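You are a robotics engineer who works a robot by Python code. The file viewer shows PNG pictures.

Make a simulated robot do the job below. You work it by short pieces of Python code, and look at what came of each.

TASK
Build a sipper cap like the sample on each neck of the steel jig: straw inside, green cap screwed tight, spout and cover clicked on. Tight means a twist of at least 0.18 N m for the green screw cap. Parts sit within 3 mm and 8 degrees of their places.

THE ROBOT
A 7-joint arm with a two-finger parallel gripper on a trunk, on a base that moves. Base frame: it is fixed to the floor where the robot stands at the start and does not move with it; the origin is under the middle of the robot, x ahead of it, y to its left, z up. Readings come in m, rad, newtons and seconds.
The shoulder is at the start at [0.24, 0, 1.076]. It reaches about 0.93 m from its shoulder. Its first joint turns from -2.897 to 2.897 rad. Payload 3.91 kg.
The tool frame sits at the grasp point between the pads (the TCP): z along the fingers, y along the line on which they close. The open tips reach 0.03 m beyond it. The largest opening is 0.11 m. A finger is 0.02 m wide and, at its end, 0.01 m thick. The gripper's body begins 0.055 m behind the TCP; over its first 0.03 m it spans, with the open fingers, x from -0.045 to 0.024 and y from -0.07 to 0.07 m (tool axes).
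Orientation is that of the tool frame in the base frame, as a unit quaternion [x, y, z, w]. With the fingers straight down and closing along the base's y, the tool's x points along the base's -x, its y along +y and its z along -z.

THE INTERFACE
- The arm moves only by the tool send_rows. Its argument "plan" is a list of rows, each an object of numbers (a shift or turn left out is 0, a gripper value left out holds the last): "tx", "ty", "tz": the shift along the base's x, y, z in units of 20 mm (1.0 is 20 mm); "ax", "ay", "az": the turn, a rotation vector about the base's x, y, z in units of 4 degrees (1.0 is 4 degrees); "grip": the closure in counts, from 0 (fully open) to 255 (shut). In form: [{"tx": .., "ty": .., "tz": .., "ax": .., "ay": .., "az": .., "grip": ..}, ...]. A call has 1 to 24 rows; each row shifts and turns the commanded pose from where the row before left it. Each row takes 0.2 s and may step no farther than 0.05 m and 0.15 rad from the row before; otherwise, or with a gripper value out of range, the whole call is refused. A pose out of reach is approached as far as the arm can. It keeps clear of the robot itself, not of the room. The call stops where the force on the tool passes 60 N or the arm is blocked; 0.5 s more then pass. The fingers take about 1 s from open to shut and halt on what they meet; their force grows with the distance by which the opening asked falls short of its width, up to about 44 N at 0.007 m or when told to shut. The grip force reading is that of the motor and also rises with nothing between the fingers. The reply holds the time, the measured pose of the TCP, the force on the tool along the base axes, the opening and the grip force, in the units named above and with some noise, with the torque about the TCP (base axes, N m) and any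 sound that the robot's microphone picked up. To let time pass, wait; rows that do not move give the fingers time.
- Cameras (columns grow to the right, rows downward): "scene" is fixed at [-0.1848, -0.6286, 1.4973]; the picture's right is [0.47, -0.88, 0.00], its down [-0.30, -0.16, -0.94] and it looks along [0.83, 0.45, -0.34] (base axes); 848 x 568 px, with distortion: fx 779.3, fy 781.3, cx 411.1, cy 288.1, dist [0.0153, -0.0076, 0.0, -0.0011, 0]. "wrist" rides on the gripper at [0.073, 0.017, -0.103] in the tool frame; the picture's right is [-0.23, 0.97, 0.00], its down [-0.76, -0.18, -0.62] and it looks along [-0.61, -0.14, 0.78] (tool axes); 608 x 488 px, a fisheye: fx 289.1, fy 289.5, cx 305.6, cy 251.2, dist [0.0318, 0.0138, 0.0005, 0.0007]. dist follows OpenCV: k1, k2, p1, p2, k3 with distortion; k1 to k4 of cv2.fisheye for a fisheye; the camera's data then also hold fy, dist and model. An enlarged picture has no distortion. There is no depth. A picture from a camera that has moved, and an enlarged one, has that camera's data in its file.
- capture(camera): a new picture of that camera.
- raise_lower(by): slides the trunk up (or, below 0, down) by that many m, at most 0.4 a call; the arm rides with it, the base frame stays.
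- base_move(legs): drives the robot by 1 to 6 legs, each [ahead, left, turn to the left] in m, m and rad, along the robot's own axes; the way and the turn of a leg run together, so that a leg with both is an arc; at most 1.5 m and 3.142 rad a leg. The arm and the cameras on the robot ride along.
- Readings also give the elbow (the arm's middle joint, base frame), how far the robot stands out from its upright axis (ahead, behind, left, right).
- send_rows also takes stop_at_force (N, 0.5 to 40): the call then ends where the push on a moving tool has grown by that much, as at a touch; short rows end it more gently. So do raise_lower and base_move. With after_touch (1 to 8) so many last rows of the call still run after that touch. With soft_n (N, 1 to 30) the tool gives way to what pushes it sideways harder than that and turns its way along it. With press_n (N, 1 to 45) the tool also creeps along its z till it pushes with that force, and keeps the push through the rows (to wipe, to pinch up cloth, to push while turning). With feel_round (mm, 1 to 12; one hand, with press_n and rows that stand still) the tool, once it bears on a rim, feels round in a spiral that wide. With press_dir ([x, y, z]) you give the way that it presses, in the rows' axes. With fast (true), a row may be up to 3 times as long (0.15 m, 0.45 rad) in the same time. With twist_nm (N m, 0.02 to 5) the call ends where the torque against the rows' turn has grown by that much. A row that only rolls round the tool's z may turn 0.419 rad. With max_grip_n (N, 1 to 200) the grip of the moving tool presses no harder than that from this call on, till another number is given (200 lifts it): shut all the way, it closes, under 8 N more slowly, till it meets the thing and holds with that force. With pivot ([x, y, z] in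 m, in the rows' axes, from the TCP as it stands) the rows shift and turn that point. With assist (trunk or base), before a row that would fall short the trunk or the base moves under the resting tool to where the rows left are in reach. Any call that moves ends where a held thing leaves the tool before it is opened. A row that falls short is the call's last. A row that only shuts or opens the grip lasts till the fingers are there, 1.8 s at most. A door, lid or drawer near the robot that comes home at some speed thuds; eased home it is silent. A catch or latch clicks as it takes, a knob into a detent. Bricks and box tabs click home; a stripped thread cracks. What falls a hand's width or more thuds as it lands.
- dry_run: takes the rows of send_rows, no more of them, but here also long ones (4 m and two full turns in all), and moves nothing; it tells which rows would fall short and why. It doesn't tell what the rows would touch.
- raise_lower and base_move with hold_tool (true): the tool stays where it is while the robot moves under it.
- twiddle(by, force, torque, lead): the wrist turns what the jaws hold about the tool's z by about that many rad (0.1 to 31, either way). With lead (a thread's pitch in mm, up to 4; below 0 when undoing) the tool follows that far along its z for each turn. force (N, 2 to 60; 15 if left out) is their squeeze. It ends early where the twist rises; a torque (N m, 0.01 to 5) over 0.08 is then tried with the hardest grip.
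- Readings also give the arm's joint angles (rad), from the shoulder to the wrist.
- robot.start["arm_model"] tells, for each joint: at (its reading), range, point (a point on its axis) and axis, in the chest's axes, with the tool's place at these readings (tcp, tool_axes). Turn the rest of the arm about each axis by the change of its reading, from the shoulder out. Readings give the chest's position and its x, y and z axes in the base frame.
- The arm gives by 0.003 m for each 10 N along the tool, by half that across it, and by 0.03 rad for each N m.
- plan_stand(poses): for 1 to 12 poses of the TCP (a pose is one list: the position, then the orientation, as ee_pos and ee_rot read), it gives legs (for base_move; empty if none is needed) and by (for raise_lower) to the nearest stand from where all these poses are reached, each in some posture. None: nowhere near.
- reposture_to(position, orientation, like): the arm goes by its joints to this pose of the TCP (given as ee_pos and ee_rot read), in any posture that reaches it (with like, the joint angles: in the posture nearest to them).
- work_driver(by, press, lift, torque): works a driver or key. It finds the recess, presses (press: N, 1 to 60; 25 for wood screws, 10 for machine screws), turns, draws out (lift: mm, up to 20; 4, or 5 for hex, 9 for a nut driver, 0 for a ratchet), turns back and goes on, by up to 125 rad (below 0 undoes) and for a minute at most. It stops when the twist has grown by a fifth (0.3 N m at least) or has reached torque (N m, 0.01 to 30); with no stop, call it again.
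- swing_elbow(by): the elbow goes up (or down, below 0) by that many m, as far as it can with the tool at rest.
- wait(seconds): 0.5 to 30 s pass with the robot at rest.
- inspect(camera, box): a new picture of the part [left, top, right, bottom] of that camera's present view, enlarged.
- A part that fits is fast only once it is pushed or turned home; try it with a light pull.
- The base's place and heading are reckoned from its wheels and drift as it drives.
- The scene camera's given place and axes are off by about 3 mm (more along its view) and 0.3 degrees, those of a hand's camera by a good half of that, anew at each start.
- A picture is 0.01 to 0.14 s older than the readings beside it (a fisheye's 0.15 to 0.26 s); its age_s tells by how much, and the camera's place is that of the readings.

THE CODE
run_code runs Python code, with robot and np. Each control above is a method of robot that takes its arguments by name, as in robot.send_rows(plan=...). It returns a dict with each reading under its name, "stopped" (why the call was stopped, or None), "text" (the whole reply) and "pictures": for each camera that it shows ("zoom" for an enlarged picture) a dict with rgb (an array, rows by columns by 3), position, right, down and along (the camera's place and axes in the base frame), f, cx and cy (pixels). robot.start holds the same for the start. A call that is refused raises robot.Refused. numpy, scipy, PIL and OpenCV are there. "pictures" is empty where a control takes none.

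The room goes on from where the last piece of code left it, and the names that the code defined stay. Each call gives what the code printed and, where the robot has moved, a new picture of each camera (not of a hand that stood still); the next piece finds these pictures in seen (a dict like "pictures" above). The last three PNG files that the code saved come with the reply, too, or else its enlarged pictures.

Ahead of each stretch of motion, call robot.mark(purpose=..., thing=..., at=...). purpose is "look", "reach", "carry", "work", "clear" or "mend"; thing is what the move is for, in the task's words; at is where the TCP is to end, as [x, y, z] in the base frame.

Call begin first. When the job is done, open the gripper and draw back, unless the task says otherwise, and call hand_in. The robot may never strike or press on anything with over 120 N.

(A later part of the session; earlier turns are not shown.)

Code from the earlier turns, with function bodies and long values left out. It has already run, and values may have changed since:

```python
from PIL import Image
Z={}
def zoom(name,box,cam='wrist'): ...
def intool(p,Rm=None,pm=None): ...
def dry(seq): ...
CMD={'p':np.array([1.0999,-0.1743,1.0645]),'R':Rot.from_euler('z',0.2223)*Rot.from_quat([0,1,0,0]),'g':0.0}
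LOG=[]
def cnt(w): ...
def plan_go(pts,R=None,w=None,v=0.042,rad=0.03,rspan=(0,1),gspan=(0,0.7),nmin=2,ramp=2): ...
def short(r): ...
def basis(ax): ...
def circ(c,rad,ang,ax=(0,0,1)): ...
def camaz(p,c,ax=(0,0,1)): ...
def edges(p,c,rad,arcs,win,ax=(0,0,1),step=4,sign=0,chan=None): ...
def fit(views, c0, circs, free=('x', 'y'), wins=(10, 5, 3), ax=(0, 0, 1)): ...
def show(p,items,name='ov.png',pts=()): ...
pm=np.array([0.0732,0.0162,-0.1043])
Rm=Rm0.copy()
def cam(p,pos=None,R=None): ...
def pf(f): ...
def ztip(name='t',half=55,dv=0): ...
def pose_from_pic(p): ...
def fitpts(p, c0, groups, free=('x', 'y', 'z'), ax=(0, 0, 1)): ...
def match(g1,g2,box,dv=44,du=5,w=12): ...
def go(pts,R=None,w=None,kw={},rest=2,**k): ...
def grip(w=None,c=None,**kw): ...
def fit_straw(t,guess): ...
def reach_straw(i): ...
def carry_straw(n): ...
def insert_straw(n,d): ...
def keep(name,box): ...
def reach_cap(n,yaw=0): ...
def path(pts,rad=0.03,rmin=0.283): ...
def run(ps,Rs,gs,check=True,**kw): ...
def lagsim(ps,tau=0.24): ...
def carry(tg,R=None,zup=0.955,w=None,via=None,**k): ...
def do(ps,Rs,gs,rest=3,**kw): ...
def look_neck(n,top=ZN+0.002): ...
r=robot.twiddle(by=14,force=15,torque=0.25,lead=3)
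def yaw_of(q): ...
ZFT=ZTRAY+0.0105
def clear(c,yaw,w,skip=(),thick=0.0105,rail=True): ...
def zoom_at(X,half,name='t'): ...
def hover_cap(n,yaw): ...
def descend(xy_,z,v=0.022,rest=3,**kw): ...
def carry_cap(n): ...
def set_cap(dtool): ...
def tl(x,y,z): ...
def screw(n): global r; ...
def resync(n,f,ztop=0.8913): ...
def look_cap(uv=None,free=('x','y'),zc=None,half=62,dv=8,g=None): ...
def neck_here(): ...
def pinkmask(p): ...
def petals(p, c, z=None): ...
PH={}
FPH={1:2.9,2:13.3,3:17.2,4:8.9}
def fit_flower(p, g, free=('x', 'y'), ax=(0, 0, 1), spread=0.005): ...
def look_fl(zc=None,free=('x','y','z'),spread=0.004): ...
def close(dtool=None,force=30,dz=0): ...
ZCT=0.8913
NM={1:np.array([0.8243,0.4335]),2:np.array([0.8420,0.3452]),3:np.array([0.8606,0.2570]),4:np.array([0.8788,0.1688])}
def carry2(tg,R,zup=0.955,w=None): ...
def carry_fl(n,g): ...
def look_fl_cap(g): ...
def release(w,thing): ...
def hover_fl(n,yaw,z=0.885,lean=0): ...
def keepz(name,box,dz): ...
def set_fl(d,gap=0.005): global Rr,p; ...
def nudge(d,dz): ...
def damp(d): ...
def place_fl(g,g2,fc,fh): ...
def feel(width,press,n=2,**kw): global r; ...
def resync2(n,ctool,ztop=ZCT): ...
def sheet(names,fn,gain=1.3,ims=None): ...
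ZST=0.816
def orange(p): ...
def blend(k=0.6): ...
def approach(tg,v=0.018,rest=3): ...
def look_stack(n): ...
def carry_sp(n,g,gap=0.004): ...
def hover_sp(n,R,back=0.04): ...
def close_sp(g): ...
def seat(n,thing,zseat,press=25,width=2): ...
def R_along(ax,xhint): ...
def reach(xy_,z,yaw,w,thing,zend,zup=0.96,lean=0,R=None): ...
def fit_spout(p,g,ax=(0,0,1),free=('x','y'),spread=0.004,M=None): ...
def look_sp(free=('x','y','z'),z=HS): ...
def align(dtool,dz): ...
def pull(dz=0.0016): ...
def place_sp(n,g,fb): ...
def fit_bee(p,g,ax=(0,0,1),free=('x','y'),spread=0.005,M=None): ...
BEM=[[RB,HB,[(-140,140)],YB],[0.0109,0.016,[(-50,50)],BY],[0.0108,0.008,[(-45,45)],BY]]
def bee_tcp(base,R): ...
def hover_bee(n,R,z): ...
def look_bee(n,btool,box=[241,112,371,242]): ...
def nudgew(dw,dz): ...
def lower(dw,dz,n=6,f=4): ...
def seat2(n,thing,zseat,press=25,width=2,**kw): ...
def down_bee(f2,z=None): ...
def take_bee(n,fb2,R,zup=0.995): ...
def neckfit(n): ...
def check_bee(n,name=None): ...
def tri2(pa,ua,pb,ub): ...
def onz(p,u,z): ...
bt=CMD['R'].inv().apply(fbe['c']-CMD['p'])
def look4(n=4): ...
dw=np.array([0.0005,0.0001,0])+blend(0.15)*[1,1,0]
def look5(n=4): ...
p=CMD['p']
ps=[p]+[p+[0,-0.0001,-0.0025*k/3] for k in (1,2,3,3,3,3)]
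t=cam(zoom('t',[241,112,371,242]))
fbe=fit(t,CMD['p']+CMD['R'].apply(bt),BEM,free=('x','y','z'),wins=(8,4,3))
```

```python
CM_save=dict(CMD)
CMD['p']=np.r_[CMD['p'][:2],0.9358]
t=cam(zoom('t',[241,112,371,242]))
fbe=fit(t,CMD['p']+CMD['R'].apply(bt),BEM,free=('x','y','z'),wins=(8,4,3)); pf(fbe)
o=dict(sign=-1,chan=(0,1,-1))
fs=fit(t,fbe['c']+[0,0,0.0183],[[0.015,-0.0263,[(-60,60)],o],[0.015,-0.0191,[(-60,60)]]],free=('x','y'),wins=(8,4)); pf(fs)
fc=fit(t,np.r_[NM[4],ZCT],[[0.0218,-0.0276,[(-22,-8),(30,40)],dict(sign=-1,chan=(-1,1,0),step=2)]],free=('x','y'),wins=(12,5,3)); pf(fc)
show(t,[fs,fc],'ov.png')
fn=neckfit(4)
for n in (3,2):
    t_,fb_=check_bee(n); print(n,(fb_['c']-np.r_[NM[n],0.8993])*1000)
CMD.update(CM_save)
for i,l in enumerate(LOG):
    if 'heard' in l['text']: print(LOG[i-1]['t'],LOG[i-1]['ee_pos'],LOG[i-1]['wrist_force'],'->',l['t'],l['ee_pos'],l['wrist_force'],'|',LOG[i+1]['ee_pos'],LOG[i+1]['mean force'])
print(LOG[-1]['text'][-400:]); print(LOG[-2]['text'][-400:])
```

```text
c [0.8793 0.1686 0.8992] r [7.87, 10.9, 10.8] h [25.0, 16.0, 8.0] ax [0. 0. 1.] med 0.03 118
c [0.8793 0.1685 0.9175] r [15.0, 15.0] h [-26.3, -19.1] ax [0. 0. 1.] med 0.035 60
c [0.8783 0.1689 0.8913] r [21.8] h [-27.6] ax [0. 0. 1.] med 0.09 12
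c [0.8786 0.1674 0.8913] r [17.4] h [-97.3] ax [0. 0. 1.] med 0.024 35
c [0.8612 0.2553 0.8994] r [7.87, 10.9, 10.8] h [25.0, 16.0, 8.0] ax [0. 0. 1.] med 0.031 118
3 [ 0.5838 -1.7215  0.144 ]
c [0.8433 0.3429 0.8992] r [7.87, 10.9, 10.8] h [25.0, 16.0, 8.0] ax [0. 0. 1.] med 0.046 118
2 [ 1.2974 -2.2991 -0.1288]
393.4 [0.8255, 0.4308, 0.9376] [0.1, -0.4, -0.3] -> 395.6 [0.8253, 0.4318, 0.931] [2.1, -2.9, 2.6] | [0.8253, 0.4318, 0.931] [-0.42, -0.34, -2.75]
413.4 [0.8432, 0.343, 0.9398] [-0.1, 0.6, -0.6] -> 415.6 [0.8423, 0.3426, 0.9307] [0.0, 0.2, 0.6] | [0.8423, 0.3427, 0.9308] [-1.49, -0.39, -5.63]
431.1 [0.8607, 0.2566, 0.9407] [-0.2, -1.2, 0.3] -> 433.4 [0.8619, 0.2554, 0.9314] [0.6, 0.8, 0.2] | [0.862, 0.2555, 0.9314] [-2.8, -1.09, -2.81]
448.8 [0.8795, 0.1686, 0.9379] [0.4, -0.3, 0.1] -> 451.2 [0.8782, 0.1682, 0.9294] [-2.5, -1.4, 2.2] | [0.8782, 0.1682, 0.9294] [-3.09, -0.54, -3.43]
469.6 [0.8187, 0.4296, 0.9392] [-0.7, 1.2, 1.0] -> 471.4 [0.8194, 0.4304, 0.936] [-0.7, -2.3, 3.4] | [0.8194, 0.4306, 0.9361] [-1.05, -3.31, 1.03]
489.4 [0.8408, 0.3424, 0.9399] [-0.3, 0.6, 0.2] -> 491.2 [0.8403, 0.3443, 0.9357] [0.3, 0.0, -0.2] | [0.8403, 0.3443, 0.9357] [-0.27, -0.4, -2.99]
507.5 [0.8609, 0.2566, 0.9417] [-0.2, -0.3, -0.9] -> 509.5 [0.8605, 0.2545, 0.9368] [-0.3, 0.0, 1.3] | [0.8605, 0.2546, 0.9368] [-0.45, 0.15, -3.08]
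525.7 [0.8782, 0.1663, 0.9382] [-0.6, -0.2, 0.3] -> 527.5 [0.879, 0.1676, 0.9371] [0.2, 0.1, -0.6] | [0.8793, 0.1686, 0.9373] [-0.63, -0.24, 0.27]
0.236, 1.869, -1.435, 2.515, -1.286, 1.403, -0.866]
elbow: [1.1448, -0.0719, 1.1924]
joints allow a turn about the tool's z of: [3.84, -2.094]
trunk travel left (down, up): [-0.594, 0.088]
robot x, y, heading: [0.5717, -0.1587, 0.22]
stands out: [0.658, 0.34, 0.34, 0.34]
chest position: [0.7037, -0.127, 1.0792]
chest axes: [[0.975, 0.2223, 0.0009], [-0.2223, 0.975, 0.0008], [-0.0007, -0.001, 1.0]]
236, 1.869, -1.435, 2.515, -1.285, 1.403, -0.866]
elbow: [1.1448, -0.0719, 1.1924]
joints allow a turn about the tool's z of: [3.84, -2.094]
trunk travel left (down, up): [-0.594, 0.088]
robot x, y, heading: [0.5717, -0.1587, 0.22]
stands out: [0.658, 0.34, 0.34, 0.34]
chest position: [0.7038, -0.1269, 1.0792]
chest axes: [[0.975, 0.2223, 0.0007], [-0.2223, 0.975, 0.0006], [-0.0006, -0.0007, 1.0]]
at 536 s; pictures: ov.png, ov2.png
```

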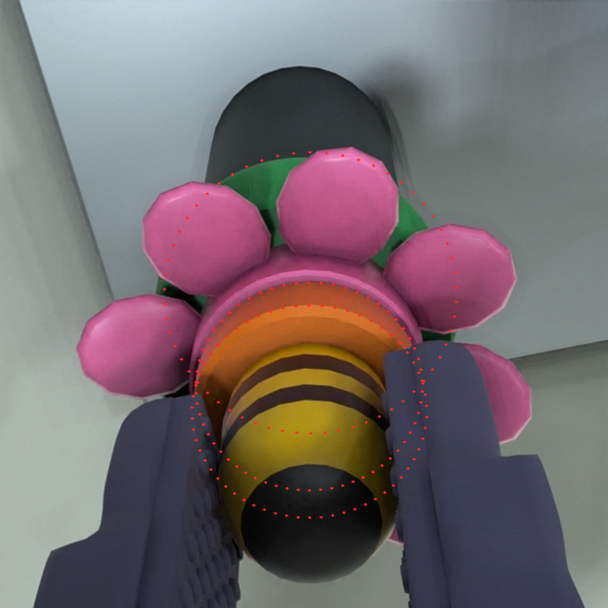

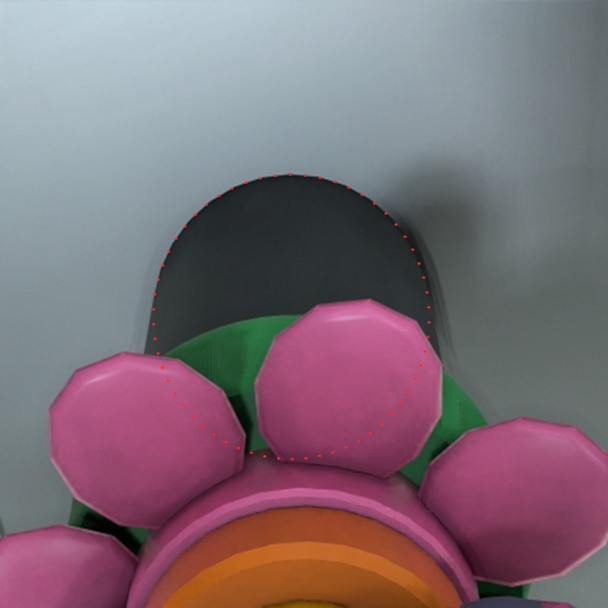

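```python
p=CMD['p']
ps=[p]+[p+[0,0,0.0079*k] for k in (0.25,0.5,0.7,0.85,0.95,1,1,1,1)]
run(ps,[CMD['R']]*len(ps),None,check=False); print(CMD['p'])
fbe,fn=look5()
t_,fb_=check_bee(3); print((fb_['c']-np.r_[NM[3],0.8993])*1000)
```

```text
t 538.0 pos [0.8792, 0.1677, 0.937] err mm [-0.3 -0.7  0.3] rot err [ 0.14 -0.22 -0.  ] 
  F [0.6, 0.4, 2.9] T [0.04, -0.04, -0.01] w 0.0205 gf 44.1 q [0.239, 1.869, -1.431, 2.517, -1.283, 1.403, -0.866] elb [1.145, -0.0727, 1.19] trunk [-0.594, 0.088] stop None
  >> mean force: [0.94, -0.16, 2.58]
  >> joints allow a turn about the tool's z of: [3.84, -2.094]
[0.8795 0.1684 0.9367]
c [0.8792 0.1686 0.9002] r [7.87, 10.9, 10.8] h [25.0, 16.0, 8.0] ax [0. 0. 1.] med 0.033 118
c [0.8789 0.1683 0.8913] r [17.4] h [-97.3] ax [0. 0. 1.] med 0.03 35
neck-cover [-0.3156 -0.2755 -8.8935]
c [0.8612 0.2562 0.9002] r [7.87, 10.9, 10.8] h [25.0, 16.0, 8.0] ax [0. 0. 1.] med 0.032 118
[ 0.6031 -0.8339  0.8652]
at 538 s; pictures: scene, wrist, z.png, ov2.png
```

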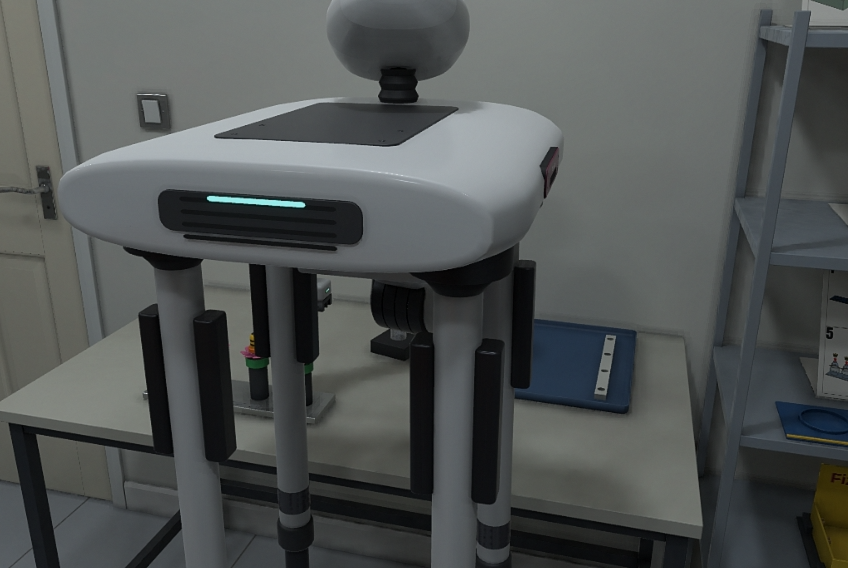

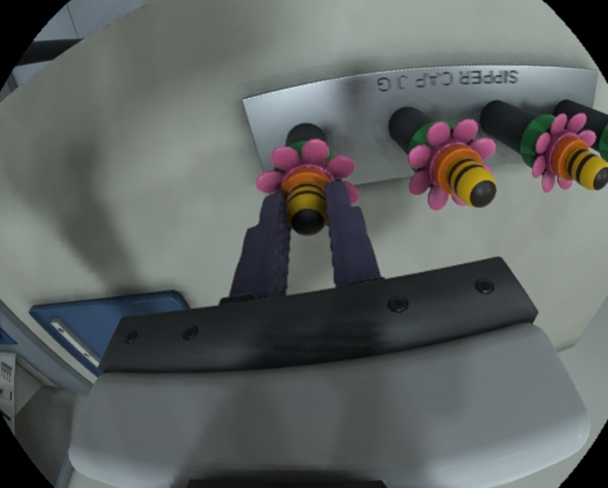

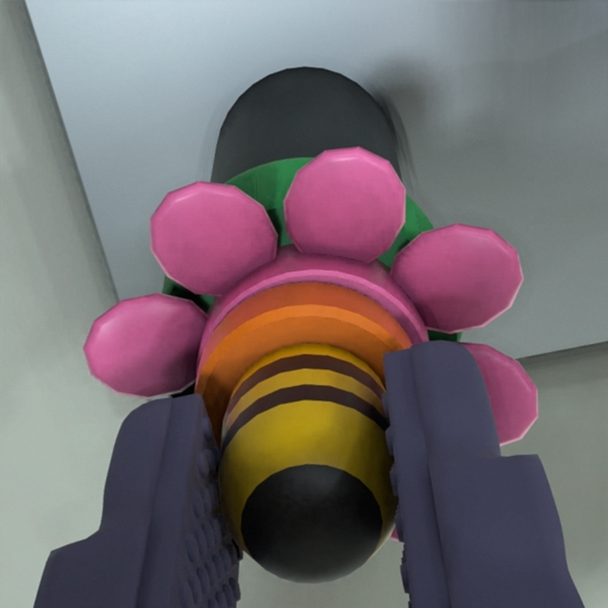

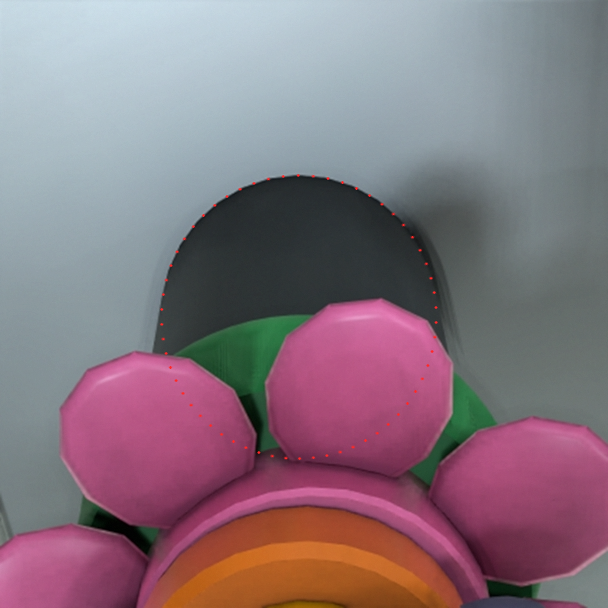

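```python
p=CMD['p']
ps=[p]+[p+[0,-0.0001,-0.0085*k] for k in (0.3,0.6,0.8,1,1,1,1)]
run(ps,[CMD['R']]*len(ps),None,check=False); print(CMD['p'])
CM_save=dict(CMD); CMD['p']=np.r_[CMD['p'][:2],0.9358]
fbe,fn=look5()
t_,fb_=check_bee(3); print((fb_['c']-np.r_[NM[3],0.8993])*1000)
CMD.update(CM_save)
```

```text
t 539.5 pos [0.8791, 0.1677, 0.9368] err mm [-0.4 -0.6  8.6] rot err [ 0.25 -0.2  -0.  ] 
  F [1.8, -0.5, 26.8] T [-0.05, -0.06, -0.02] w 0.0205 gf 43.7 q [0.237, 1.869, -1.435, 2.517, -1.286, 1.403, -0.864] elb [1.1431, -0.0757, 1.1872] trunk [-0.594, 0.088] stop None
  >> mean force: [0.35, -1.64, 25.75]
  >> joints allow a turn about the tool's z of: [3.84, -2.094]
[0.8795 0.1683 0.9282]
c [0.8792 0.1685 0.8993] r [7.87, 10.9, 10.8] h [25.0, 16.0, 8.0] ax [0. 0. 1.] med 0.031 118
c [0.8787 0.168  0.8913] r [17.4] h [-97.3] ax [0. 0. 1.] med 0.032 35
neck-cover [-0.5664 -0.5186 -8.0062]
c [0.8612 0.256  0.8995] r [7.87, 10.9, 10.8] h [25.0, 16.0, 8.0] ax [0. 0. 1.] med 0.032 118
[ 0.6393 -1.0374  0.1718]
at 540 s; pictures: scene, wrist, z.png, ov2.png
```

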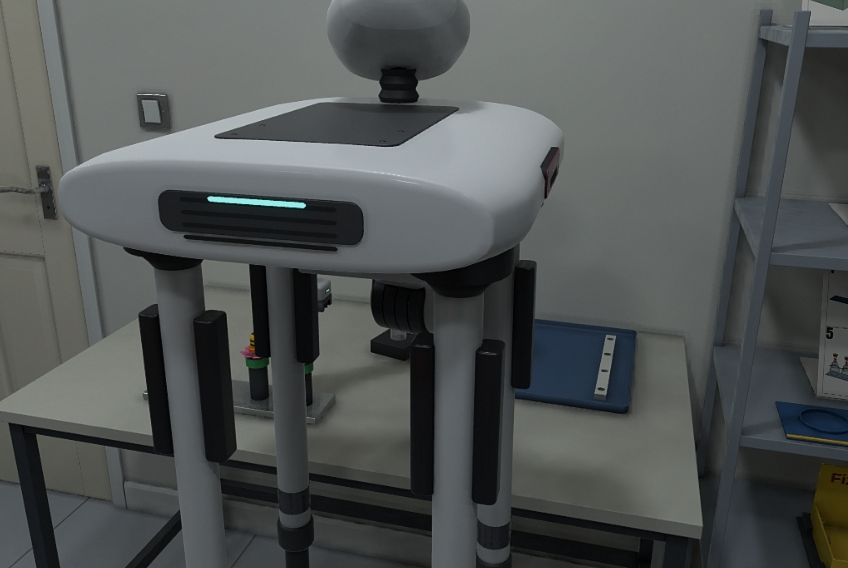

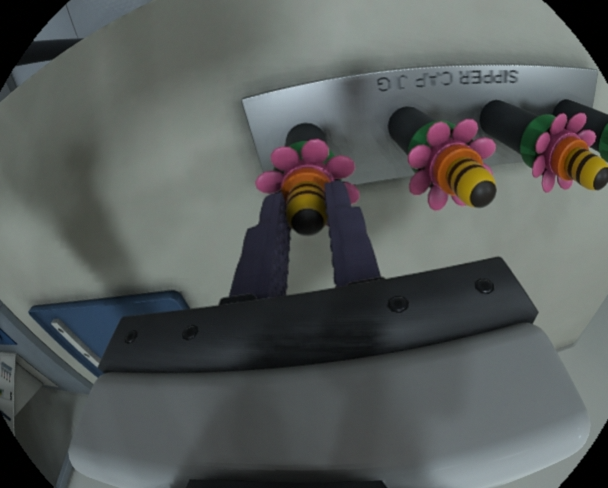

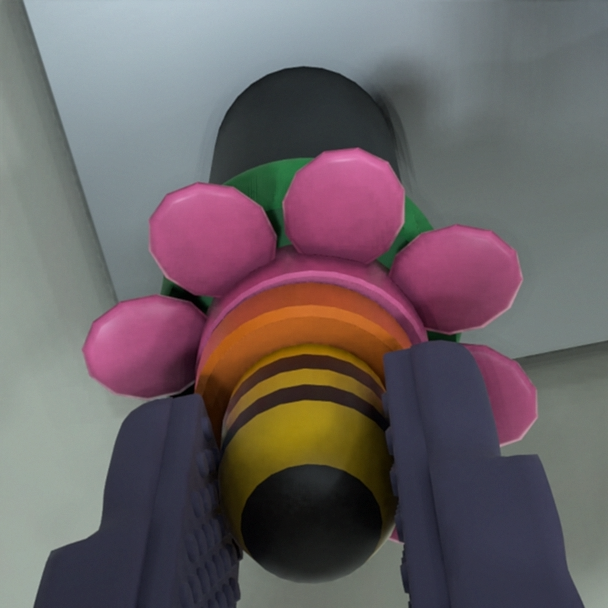

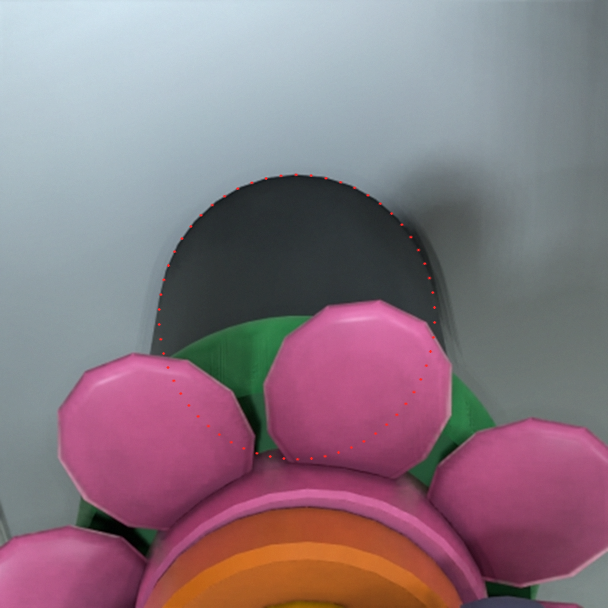

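```python
p=CMD['p']
ps=[p]+[p+[0,0,-0.0034*k] for k in (0.35,0.7,1,1,1,1)]
run(ps,[CMD['R']]*len(ps),None,check=False); print(CMD['p'])
CM_save=dict(CMD); CMD['p']=np.r_[CMD['p'][:2],0.9358]
fbe,fn=look5()
t_,fb_=check_bee(3); print((fb_['c']-np.r_[NM[3],0.8993])*1000)
CMD.update(CM_save)
```

```text
t 540.8 pos [0.8792, 0.1675, 0.9367] err mm [-0.3 -0.8 11.9] rot err [ 0.14 -0.22 -0.  ] 
  F [0.0, -2.3, 32.0] T [-0.11, -0.01, -0.02] w 0.0205 gf 44.3 q [0.236, 1.868, -1.44, 2.515, -1.288, 1.401, -0.866] elb [1.1468, -0.0737, 1.1893] trunk [-0.594, 0.088] stop None
  >> mean force: [-0.6, -2.7, 32.33]
  >> joints allow a turn about the tool's z of: [3.84, -2.094]
[0.8795 0.1683 0.9248]
c [0.8792 0.1685 0.9002] r [7.87, 10.9, 10.8] h [25.0, 16.0, 8.0] ax [0. 0. 1.] med 0.054 118
c [0.8788 0.168  0.8913] r [17.4] h [-97.3] ax [0. 0. 1.] med 0.036 35
neck-cover [-0.3745 -0.5241 -8.8959]
c [0.8611 0.2558 0.9004] r [7.87, 10.9, 10.8] h [25.0, 16.0, 8.0] ax [0. 0. 1.] med 0.03 118
[ 0.488  -1.2217  1.0602]
at 541 s; pictures: scene, wrist, z.png, ov2.png
```

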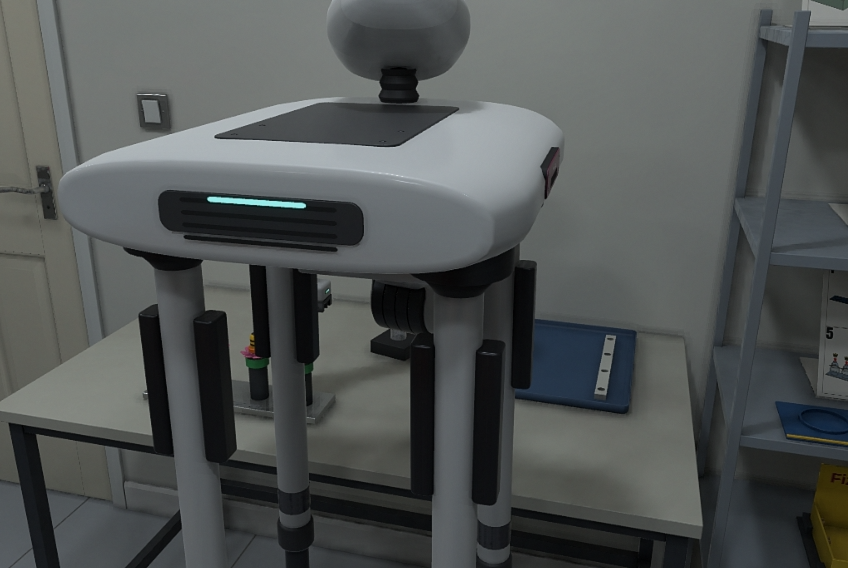

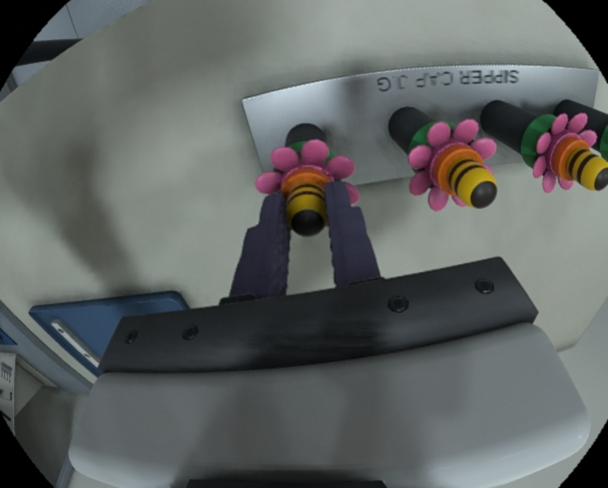

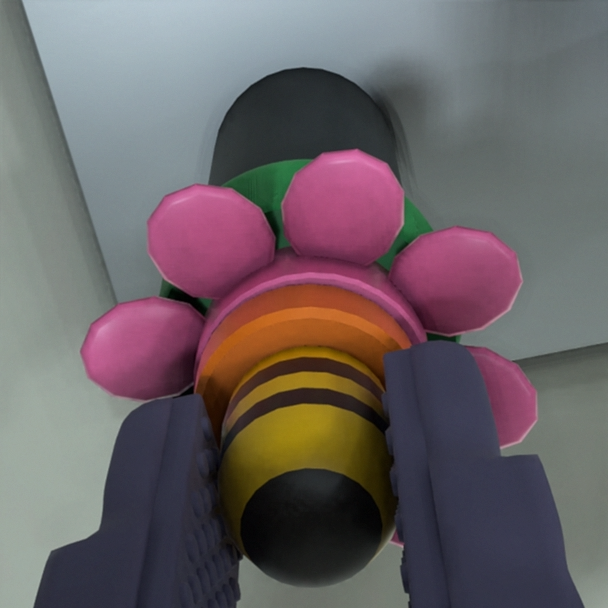

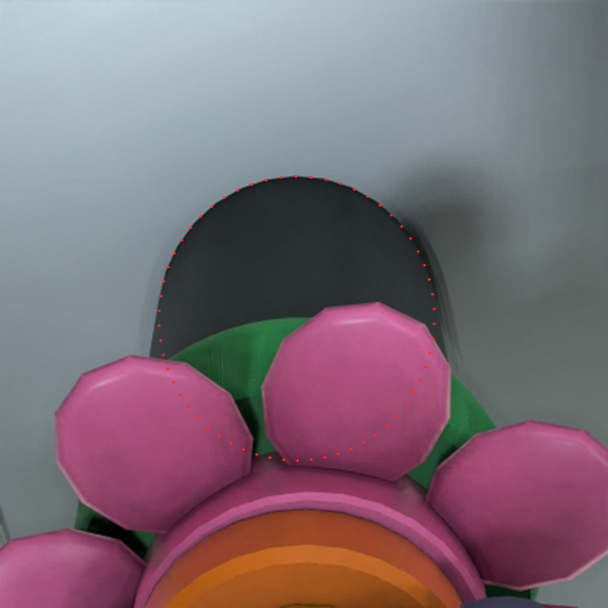

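```python
p=CMD['p']; dz=0.9372-p[2]
ps=[p]+[p+[0,0,dz*k] for k in (0.25,0.5,0.7,0.85,0.95,1,1,1,1)]
run(ps,[CMD['R']]*len(ps),None,check=False); print(CMD['p'])
bt=np.array([-0.0001,0.0001,0.0357])
fbe,fn=look5()
t_,fb_=check_bee(3); print((fb_['c']-np.r_[NM[3],0.8993])*1000, 'held - neighbour mm',(fbe['c'][2]-fb_['c'][2])*1000)
print(CMD['R'].inv().apply(fbe['c']-CMD['p']), ZFT, ZST, PH, FPH)
```

```text
t 542.7 pos [0.8781, 0.1677, 0.937] err mm [-1.4 -0.6 -0.2] rot err [ 0.01 -0.11 -0.  ] 
  F [-0.1, -0.4, 0.1] T [-0.01, 0.02, 0.01] w 0.0205 gf 43.4 q [0.239, 1.869, -1.431, 2.515, -1.279, 1.405, -0.867] elb [1.1486, -0.0754, 1.1872] trunk [-0.594, 0.088] stop None
  >> mean force: [0.15, -0.35, 0.81]
  >> joints allow a turn about the tool's z of: [3.84, -2.094]
[0.8795 0.1683 0.9372]
c [0.8792 0.1685 0.9017] r [7.87, 10.9, 10.8] h [25.0, 16.0, 8.0] ax [0. 0. 1.] med 0.058 118
c [0.879  0.1681 0.8913] r [17.4] h [-97.3] ax [0. 0. 1.] med 0.027 35
neck-cover [ -0.1971  -0.392  -10.3809]
c [0.8609 0.2557 0.9003] r [7.87, 10.9, 10.8] h [25.0, 16.0, 8.0] ax [0. 0. 1.] med 0.03 118
[ 0.2845 -1.2526  0.9591] held - neighbour mm 1.4218153549646617
[-0.      0.0001  0.0355] 0.7953 0.816 {1: [(np.float64(15.746416239399691), array([ 1.2432, -0.1994,  0.7953])), (np.float64(15.648814013261207), array([ 1.244 , -0.1986,  0.7953])), (np.float64(15.457191531643879), array([ 1.2424, -0.2001,  0.7953]))], 2: [(np.float64(-18.79803294427803), array([ 1.3564, -0.2083,  0.7953])), (np.float64(-19.14659067555457), array([ 1.3557, -0.2094,  0.7953])), (np.float64(-19.04134103336606), array([ 1.3589, -0.2059,  0.7953]))], 3: [(np.float64(-15.171049422306714), array([ 1.4491, -0.2197,  0.7953])), (np.float64(-14.888886753402256), array([ 1.4473, -0.2219,  0.7953])), (np.float64(-15.109623903522444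), array([ 1.4492, -0.2222,  0.7953]))], 4: [(np.float64(21.650425855436136), array([ 1.432 , -0.08  ,  0.7953]))]} {1: 2.9, 2: 13.3, 3: 17.2, 4: 8.9}
at 543 s; pictures: scene, wrist, z.png, ov2.png
```

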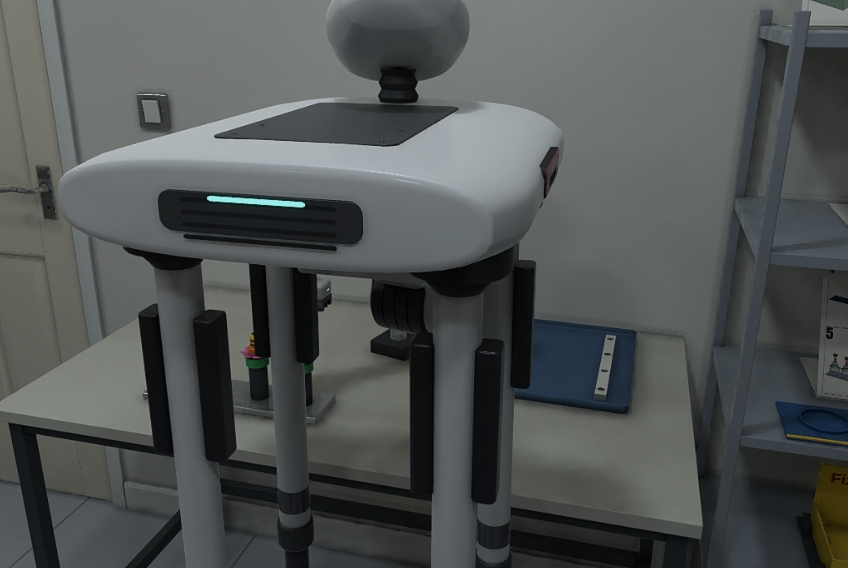

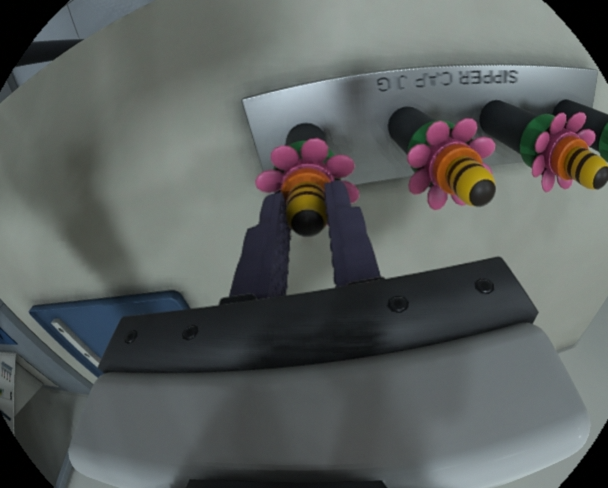

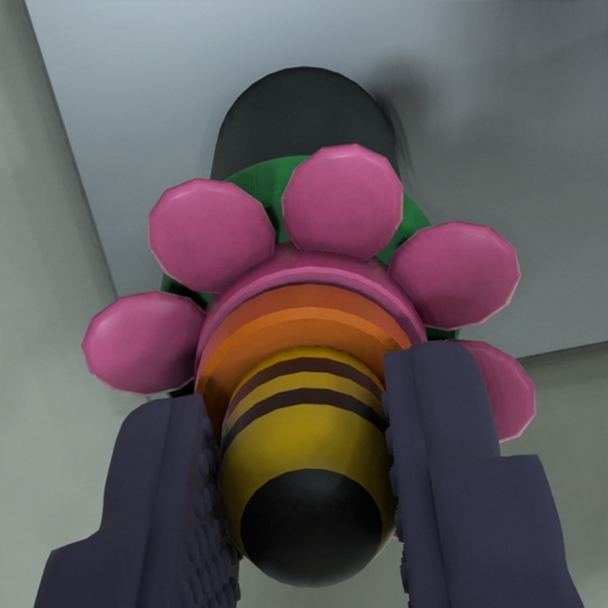

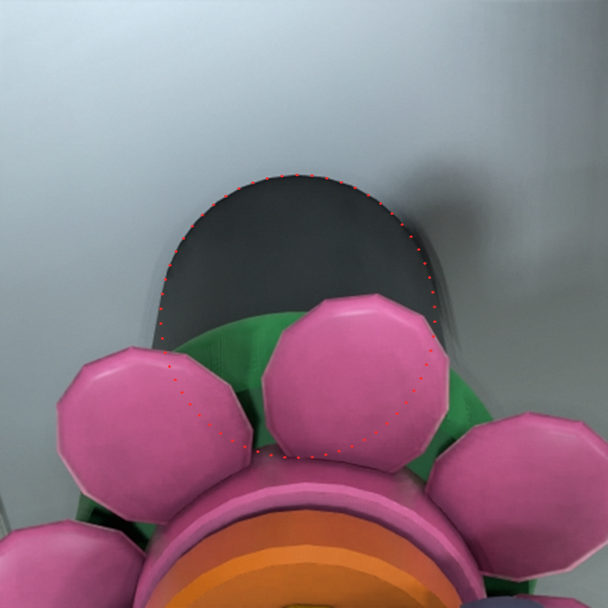

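```python
p=CMD['p']; robot.mark(purpose='mend',thing='spout',at=[float(p[0]),float(p[1]),0.931])
q=p+[-0.0001,-0.0002,0]
ps=[p,p]+[q+[0,0,-0.012*k] for k in (0.12,0.28,0.44,0.6,0.75,0.9,1,1,1,1)]
run(ps,[CMD['R']]*len(ps),None,check=False,max_grip_n=4); print(CMD['p'])
def look6():
    CM_save=dict(CMD); CMD['p']=np.r_[CMD['p'][:2],r['ee_pos'][2]-0.001]
    t=cam(zoom('t',[241,122,371,252])); Image.fromarray(np.clip(Z['t']['rgb']*1.3,0,255).astype(np.uint8)).save('z.png')
    fbe=fit_bee(t,np.r_[CMD['p'][:2],0.8993],spread=0.003); fbe=fit(t,fbe['c'],BEM,free=('x','y','z'),wins=(6,4,3)); pf(fbe)
    print('in tool',CMD['R'].inv().apply(fbe['c']-CMD['p']))
    fn=neckfit(4); print('neck-cover',(fn['c']-fbe['c'])[:2]*1000)
    t_,fb_=check_bee(3); print('held - neighbour mm',(fbe['c'][2]-fb_['c'][2])*1000)
    CMD.update(CM_save); return fbe,fn
fbe,fn=look6()
```

```text
t 545.0 pos [0.8779, 0.1685, 0.9299] err mm [-1.5  0.4  4.7] rot err [ 0.15 -0.33  0.23] 
  F [-0.6, -0.6, 14.3] T [-0.05, -0.02, 0.03] w 0.0215 gf 5.5 q [0.232, 1.864, -1.459, 2.52, -1.307, 1.393, -0.86] elb [1.1456, -0.0718, 1.1876] trunk [-0.594, 0.088] stop None
  >> mean force: [0.05, -0.58, 13.94]
  >> joints allow a turn about the tool's z of: [3.84, -2.094]
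  >> heard: snap
[0.8794 0.1681 0.9252]
c [0.8789 0.1682 0.9001] r [7.87, 10.9, 10.8] h [25.0, 16.0, 8.0] ax [0. 0. 1.] med 0.031 117
in tool [0.0002 0.0001 0.0288]
c [0.8787 0.168  0.8913] r [17.4] h [-97.3] ax [0. 0. 1.] med 0.028 35
neck-cover [-0.1903 -0.2403]
c [0.8611 0.2558 0.8998] r [7.87, 10.9, 10.8] h [25.0, 16.0, 8.0] ax [0. 0. 1.] med 0.029 118
held - neighbour mm 0.2672539236038274
at 545 s; pictures: scene, wrist, z.png, ov2.png
```

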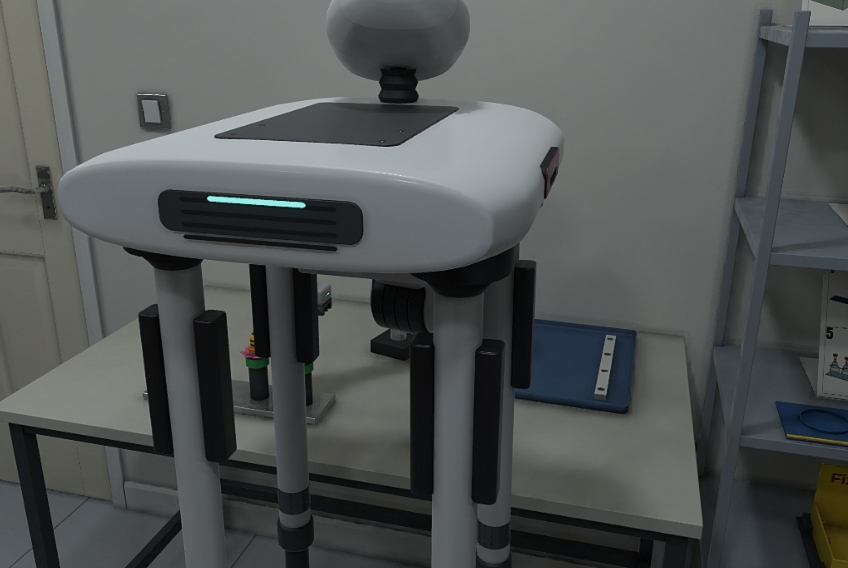

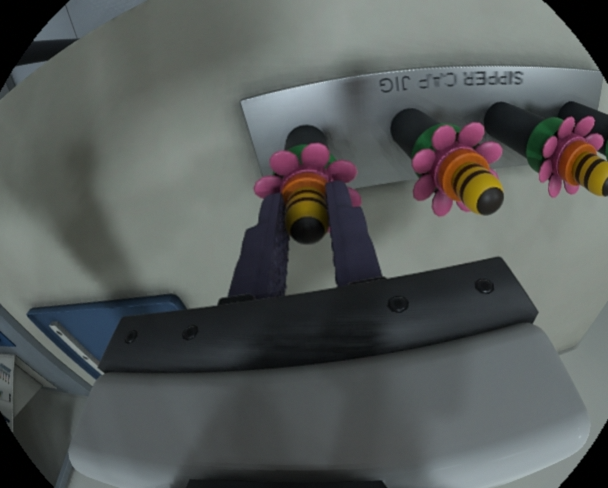

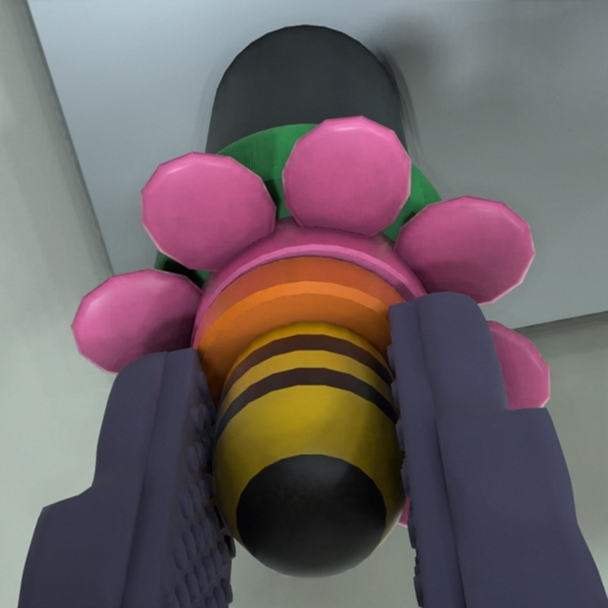

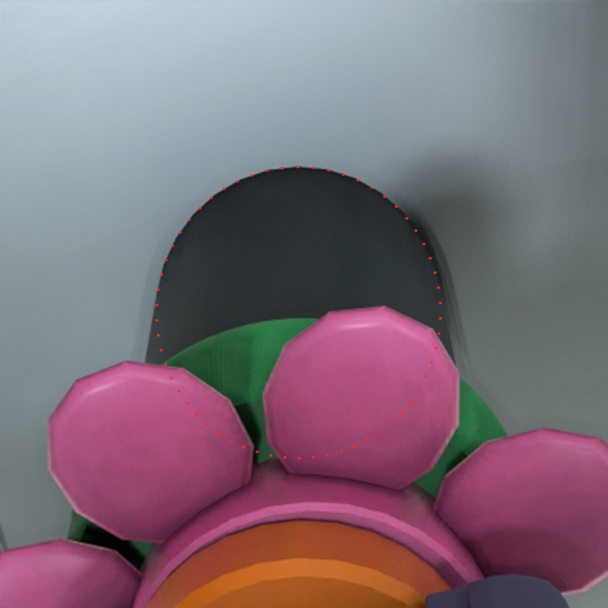

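```python
p=CMD['p']; robot.mark(purpose='work',thing='spout and cover',at=[float(p[0]),float(p[1]),0.932])
ps=[p]+[p+[0,0,0.0068*k] for k in (0.25,0.5,0.7,0.85,1,1,1,1)]
run(ps,[CMD['R']]*len(ps),None,check=False); print(CMD['p'])
fbe,fn=look6()
```

```text
t 546.7 pos [0.8782, 0.1671, 0.932] err mm [-1.2 -1.   0. ] rot err [ 0.03 -0.23 -0.  ] 
  F [0.1, -1.5, 0.2] T [-0.02, 0.01, 0.0] w 0.0213 gf 5.2 q [0.232, 1.866, -1.45, 2.519, -1.299, 1.396, -0.86] elb [1.1469, -0.0711, 1.1872] trunk [-0.594, 0.088] stop None
  >> mean force: [0.02, -1.58, -0.39]
  >> joints allow a turn about the tool's z of: [3.84, -2.094]
  >> heard: pop
[0.8794 0.1681 0.932 ]
c [0.8789 0.1682 0.902 ] r [7.87, 10.9, 10.8] h [25.0, 16.0, 8.0] ax [0. 0. 1.] med 0.029 117
in tool [0.0002 0.0001 0.029 ]
c [0.8792 0.1675 0.8913] r [17.4] h [-97.3] ax [0. 0. 1.] med 0.038 35
neck-cover [ 0.2739 -0.7013]
c [0.8614 0.2551 0.8996] r [7.87, 10.9, 10.8] h [25.0, 16.0, 8.0] ax [0. 0. 1.] med 0.027 118
held - neighbour mm 2.341968632403546
at 547 s; pictures: scene, wrist, z.png, ov2.png
```

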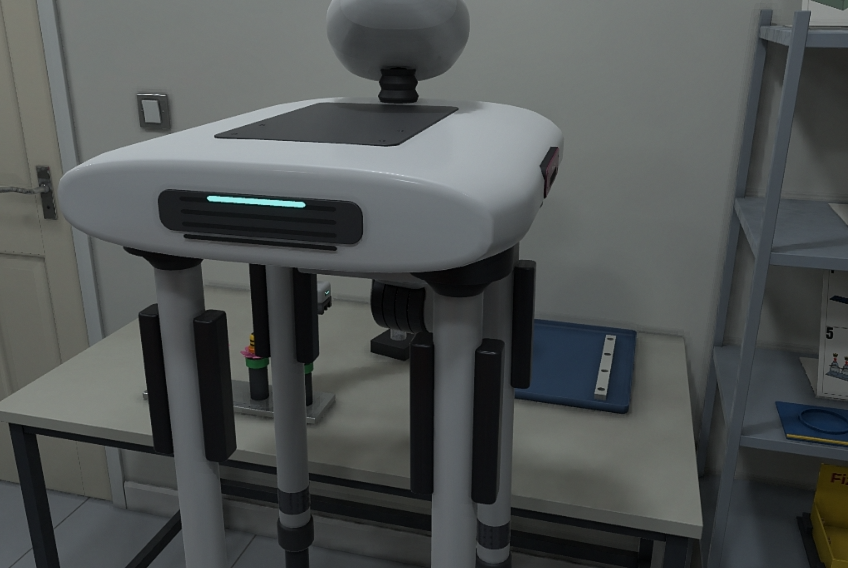

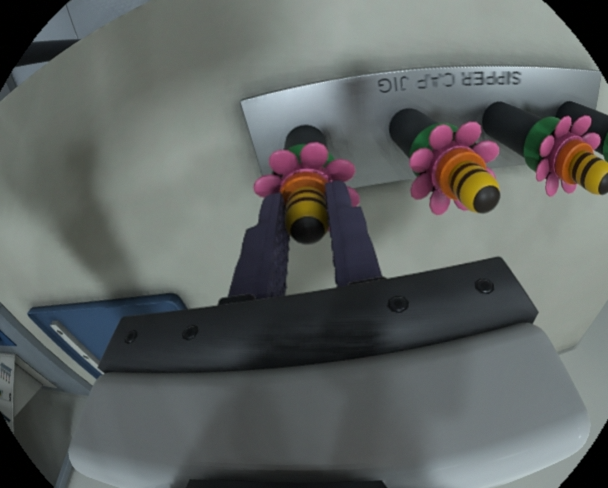

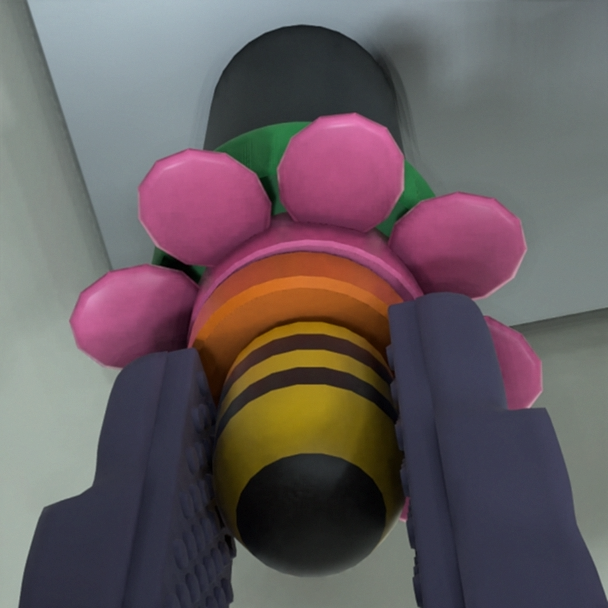

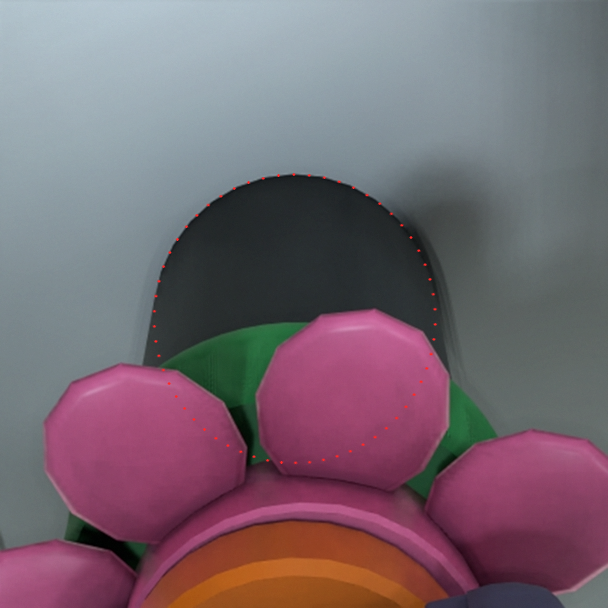

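```python
CM_save=dict(CMD); CMD['p']=np.r_[CMD['p'][:2],r['ee_pos'][2]-0.001]
t=cam(zoom('t',[266,140,346,220])); o=dict(sign=-1,chan=(0,1,-1))
fbe=fit(cam(zoom('u',[241,122,371,252])),np.array([0.8789,0.1682,0.902]),BEM,free=('x','y','z'),wins=(6,4,3)); pf(fbe)
M=[[0.015,-0.0263,[(-60,60)],o],[0.015,-0.0191,[(-60,60)]]]
fs=fit(t,np.r_[fbe['c'][:2],0.9176],M,free=('y','z'),wins=(14,8,4)); pf(fs); print('nozzle top - cover base (18.3 when on)',(fs['c'][2]-fbe['c'][2])*1000)
fs2=fit(t,fs['c'],M,free=('x','y','z'),wins=(4,3)); pf(fs2)
show(t,[fs]);
CMD.update(CM_save)
```

```text
c [0.8789 0.1682 0.902 ] r [7.87, 10.9, 10.8] h [25.0, 16.0, 8.0] ax [0. 0. 1.] med 0.028 117
c [0.8789 0.1676 0.919 ] r [15.0, 15.0] h [-26.3, -19.1] ax [0. 0. 1.] med 0.04 59
nozzle top - cover base (18.3 when on) 17.024922866730407
c [0.8799 0.1676 0.9166] r [15.0, 15.0] h [-26.3, -19.1] ax [0. 0. 1.] med 0.021 57
at 547 s; pictures: ov.png
```

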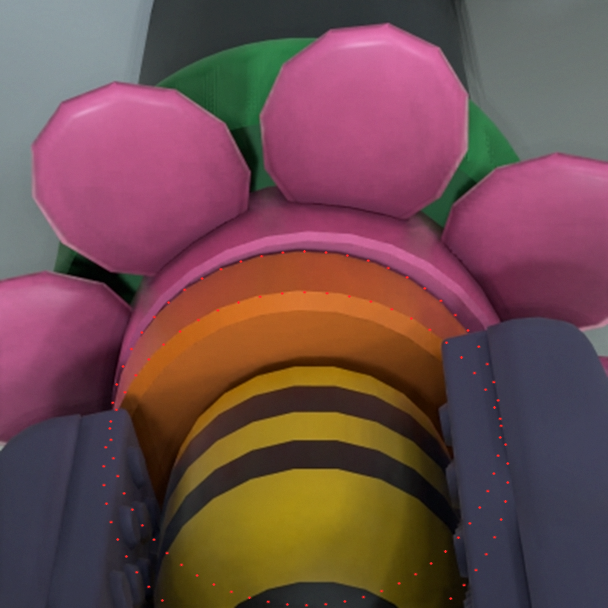

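```python
p=CMD['p']; robot.mark(purpose='mend',thing='bee cover',at=[float(p[0]),float(p[1]),0.957])
q=p+[0.0002,-0.0005,0.0045]; R=CMD['R']
run([p,p,q,q,q],[R]*5,[None,cnt(0.028),None,None,None],check=False,max_grip_n=40)
t=cam(zoom('t',[241,112,371,242])); tt=intool(Z['t'],Rm,pm)
fb=fit_bee(tt,np.array([0,0,0.0358]),ax=(0,0,-1),spread=0.003); fb2=fit(tt,fb['c'],BEM,free=('x','y','z'),wins=(4,3),ax=(0,0,-1)); pf(fb2); show(tt,[fb2],'ov2.png')
if np.hypot(*fb2['c'][:2])<0.0009 and 0.034<fb2['c'][2]<0.0385:
    close(force=40)
    p=CMD['p']; ps=[p]+[p+[0,0,0.021*k] for k in (0.1,0.3,0.6,0.85,1,1,1,1)]
    run(ps,[R]*len(ps),None,check=False)
    bt=fb2['c'].copy(); bt[1]=0.0001
    fbe,fs,fs2=look4(); fn=neckfit(4)
```

```text
t 548.3 pos [0.8787, 0.1659, 0.936] err mm [-0.9 -1.7 -0.5] rot err [ 0.03 -0.23 -0.  ] 
  F [0.4, 0.0, 0.4] T [0.0, 0.0, -0.04] w 0.0284 gf 0.0 q [0.239, 1.869, -1.433, 2.517, -1.283, 1.403, -0.866] elb [1.1447, -0.0717, 1.1927] trunk [-0.594, 0.088] stop None
  >> mean force: [-0.26, -0.06, 0.11]
  >> joints allow a turn about the tool's z of: [3.84, -2.094]
c [0.     0.0006 0.0349] r [7.87, 10.9, 10.8] h [25.0, 16.0, 8.0] ax [ 0.  0. -1.] med 0.03 118
t 549.1 pos [0.8787, 0.1659, 0.9361] err mm [-0.9 -1.7 -0.4] rot err [ 0.03 -0.23 -0.  ] 
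  F [-0.6, 0.6, 0.4] T [0.02, 0.0, 0.0] w 0.0205 gf 44.3 q [0.239, 1.869, -1.433, 2.517, -1.283, 1.403, -0.866] elb [1.1447, -0.0717, 1.1927] trunk [-0.594, 0.088] stop None
  >> mean force: [-0.27, -0.08, 0.05]
  >> joints allow a turn about the tool's z of: [3.84, -2.094]
t 550.8 pos [0.8792, 0.1662, 0.9569] err mm [-0.4 -1.4 -0.6] rot err [ 0.03 -0.23 -0.  ] 
  F [-0.7, 1.0, 0.0] T [0.02, -0.03, 0.01] w 0.0205 gf 44.1 q [0.251, 1.885, -1.365, 2.503, -1.218, 1.433, -0.881] elb [1.1442, -0.0775, 1.1976] trunk [-0.594, 0.088] stop None
  >> mean force: [0.32, -0.06, 0.19]
  >> joints allow a turn about the tool's z of: [4.014, -2.269]
c [0.8792 0.1677 0.9228] r [7.87, 10.9, 10.8] h [25.0, 16.0, 8.0] ax [0. 0. 1.] med 0.03 118
c [0.8797 0.1682 0.9176] r [15.0, 15.0] h [-19.1, -26.3] ax [0. 0. 1.] med 0.029 47
c [0.8797 0.1682 0.9175] r [15.0, 15.0, 15.0] h [-19.1, -26.3, -19.1] ax [0. 0. 1.] med 0.031 78
[ 0.4931  0.4904 -5.1589] [ 0.5257  0.5012 -5.2759]
c [0.8791 0.1682 0.8913] r [17.4] h [-97.3] ax [0. 0. 1.] med 0.03 35
at 551 s; pictures: scene, wrist, ov.png, ov2.png
```

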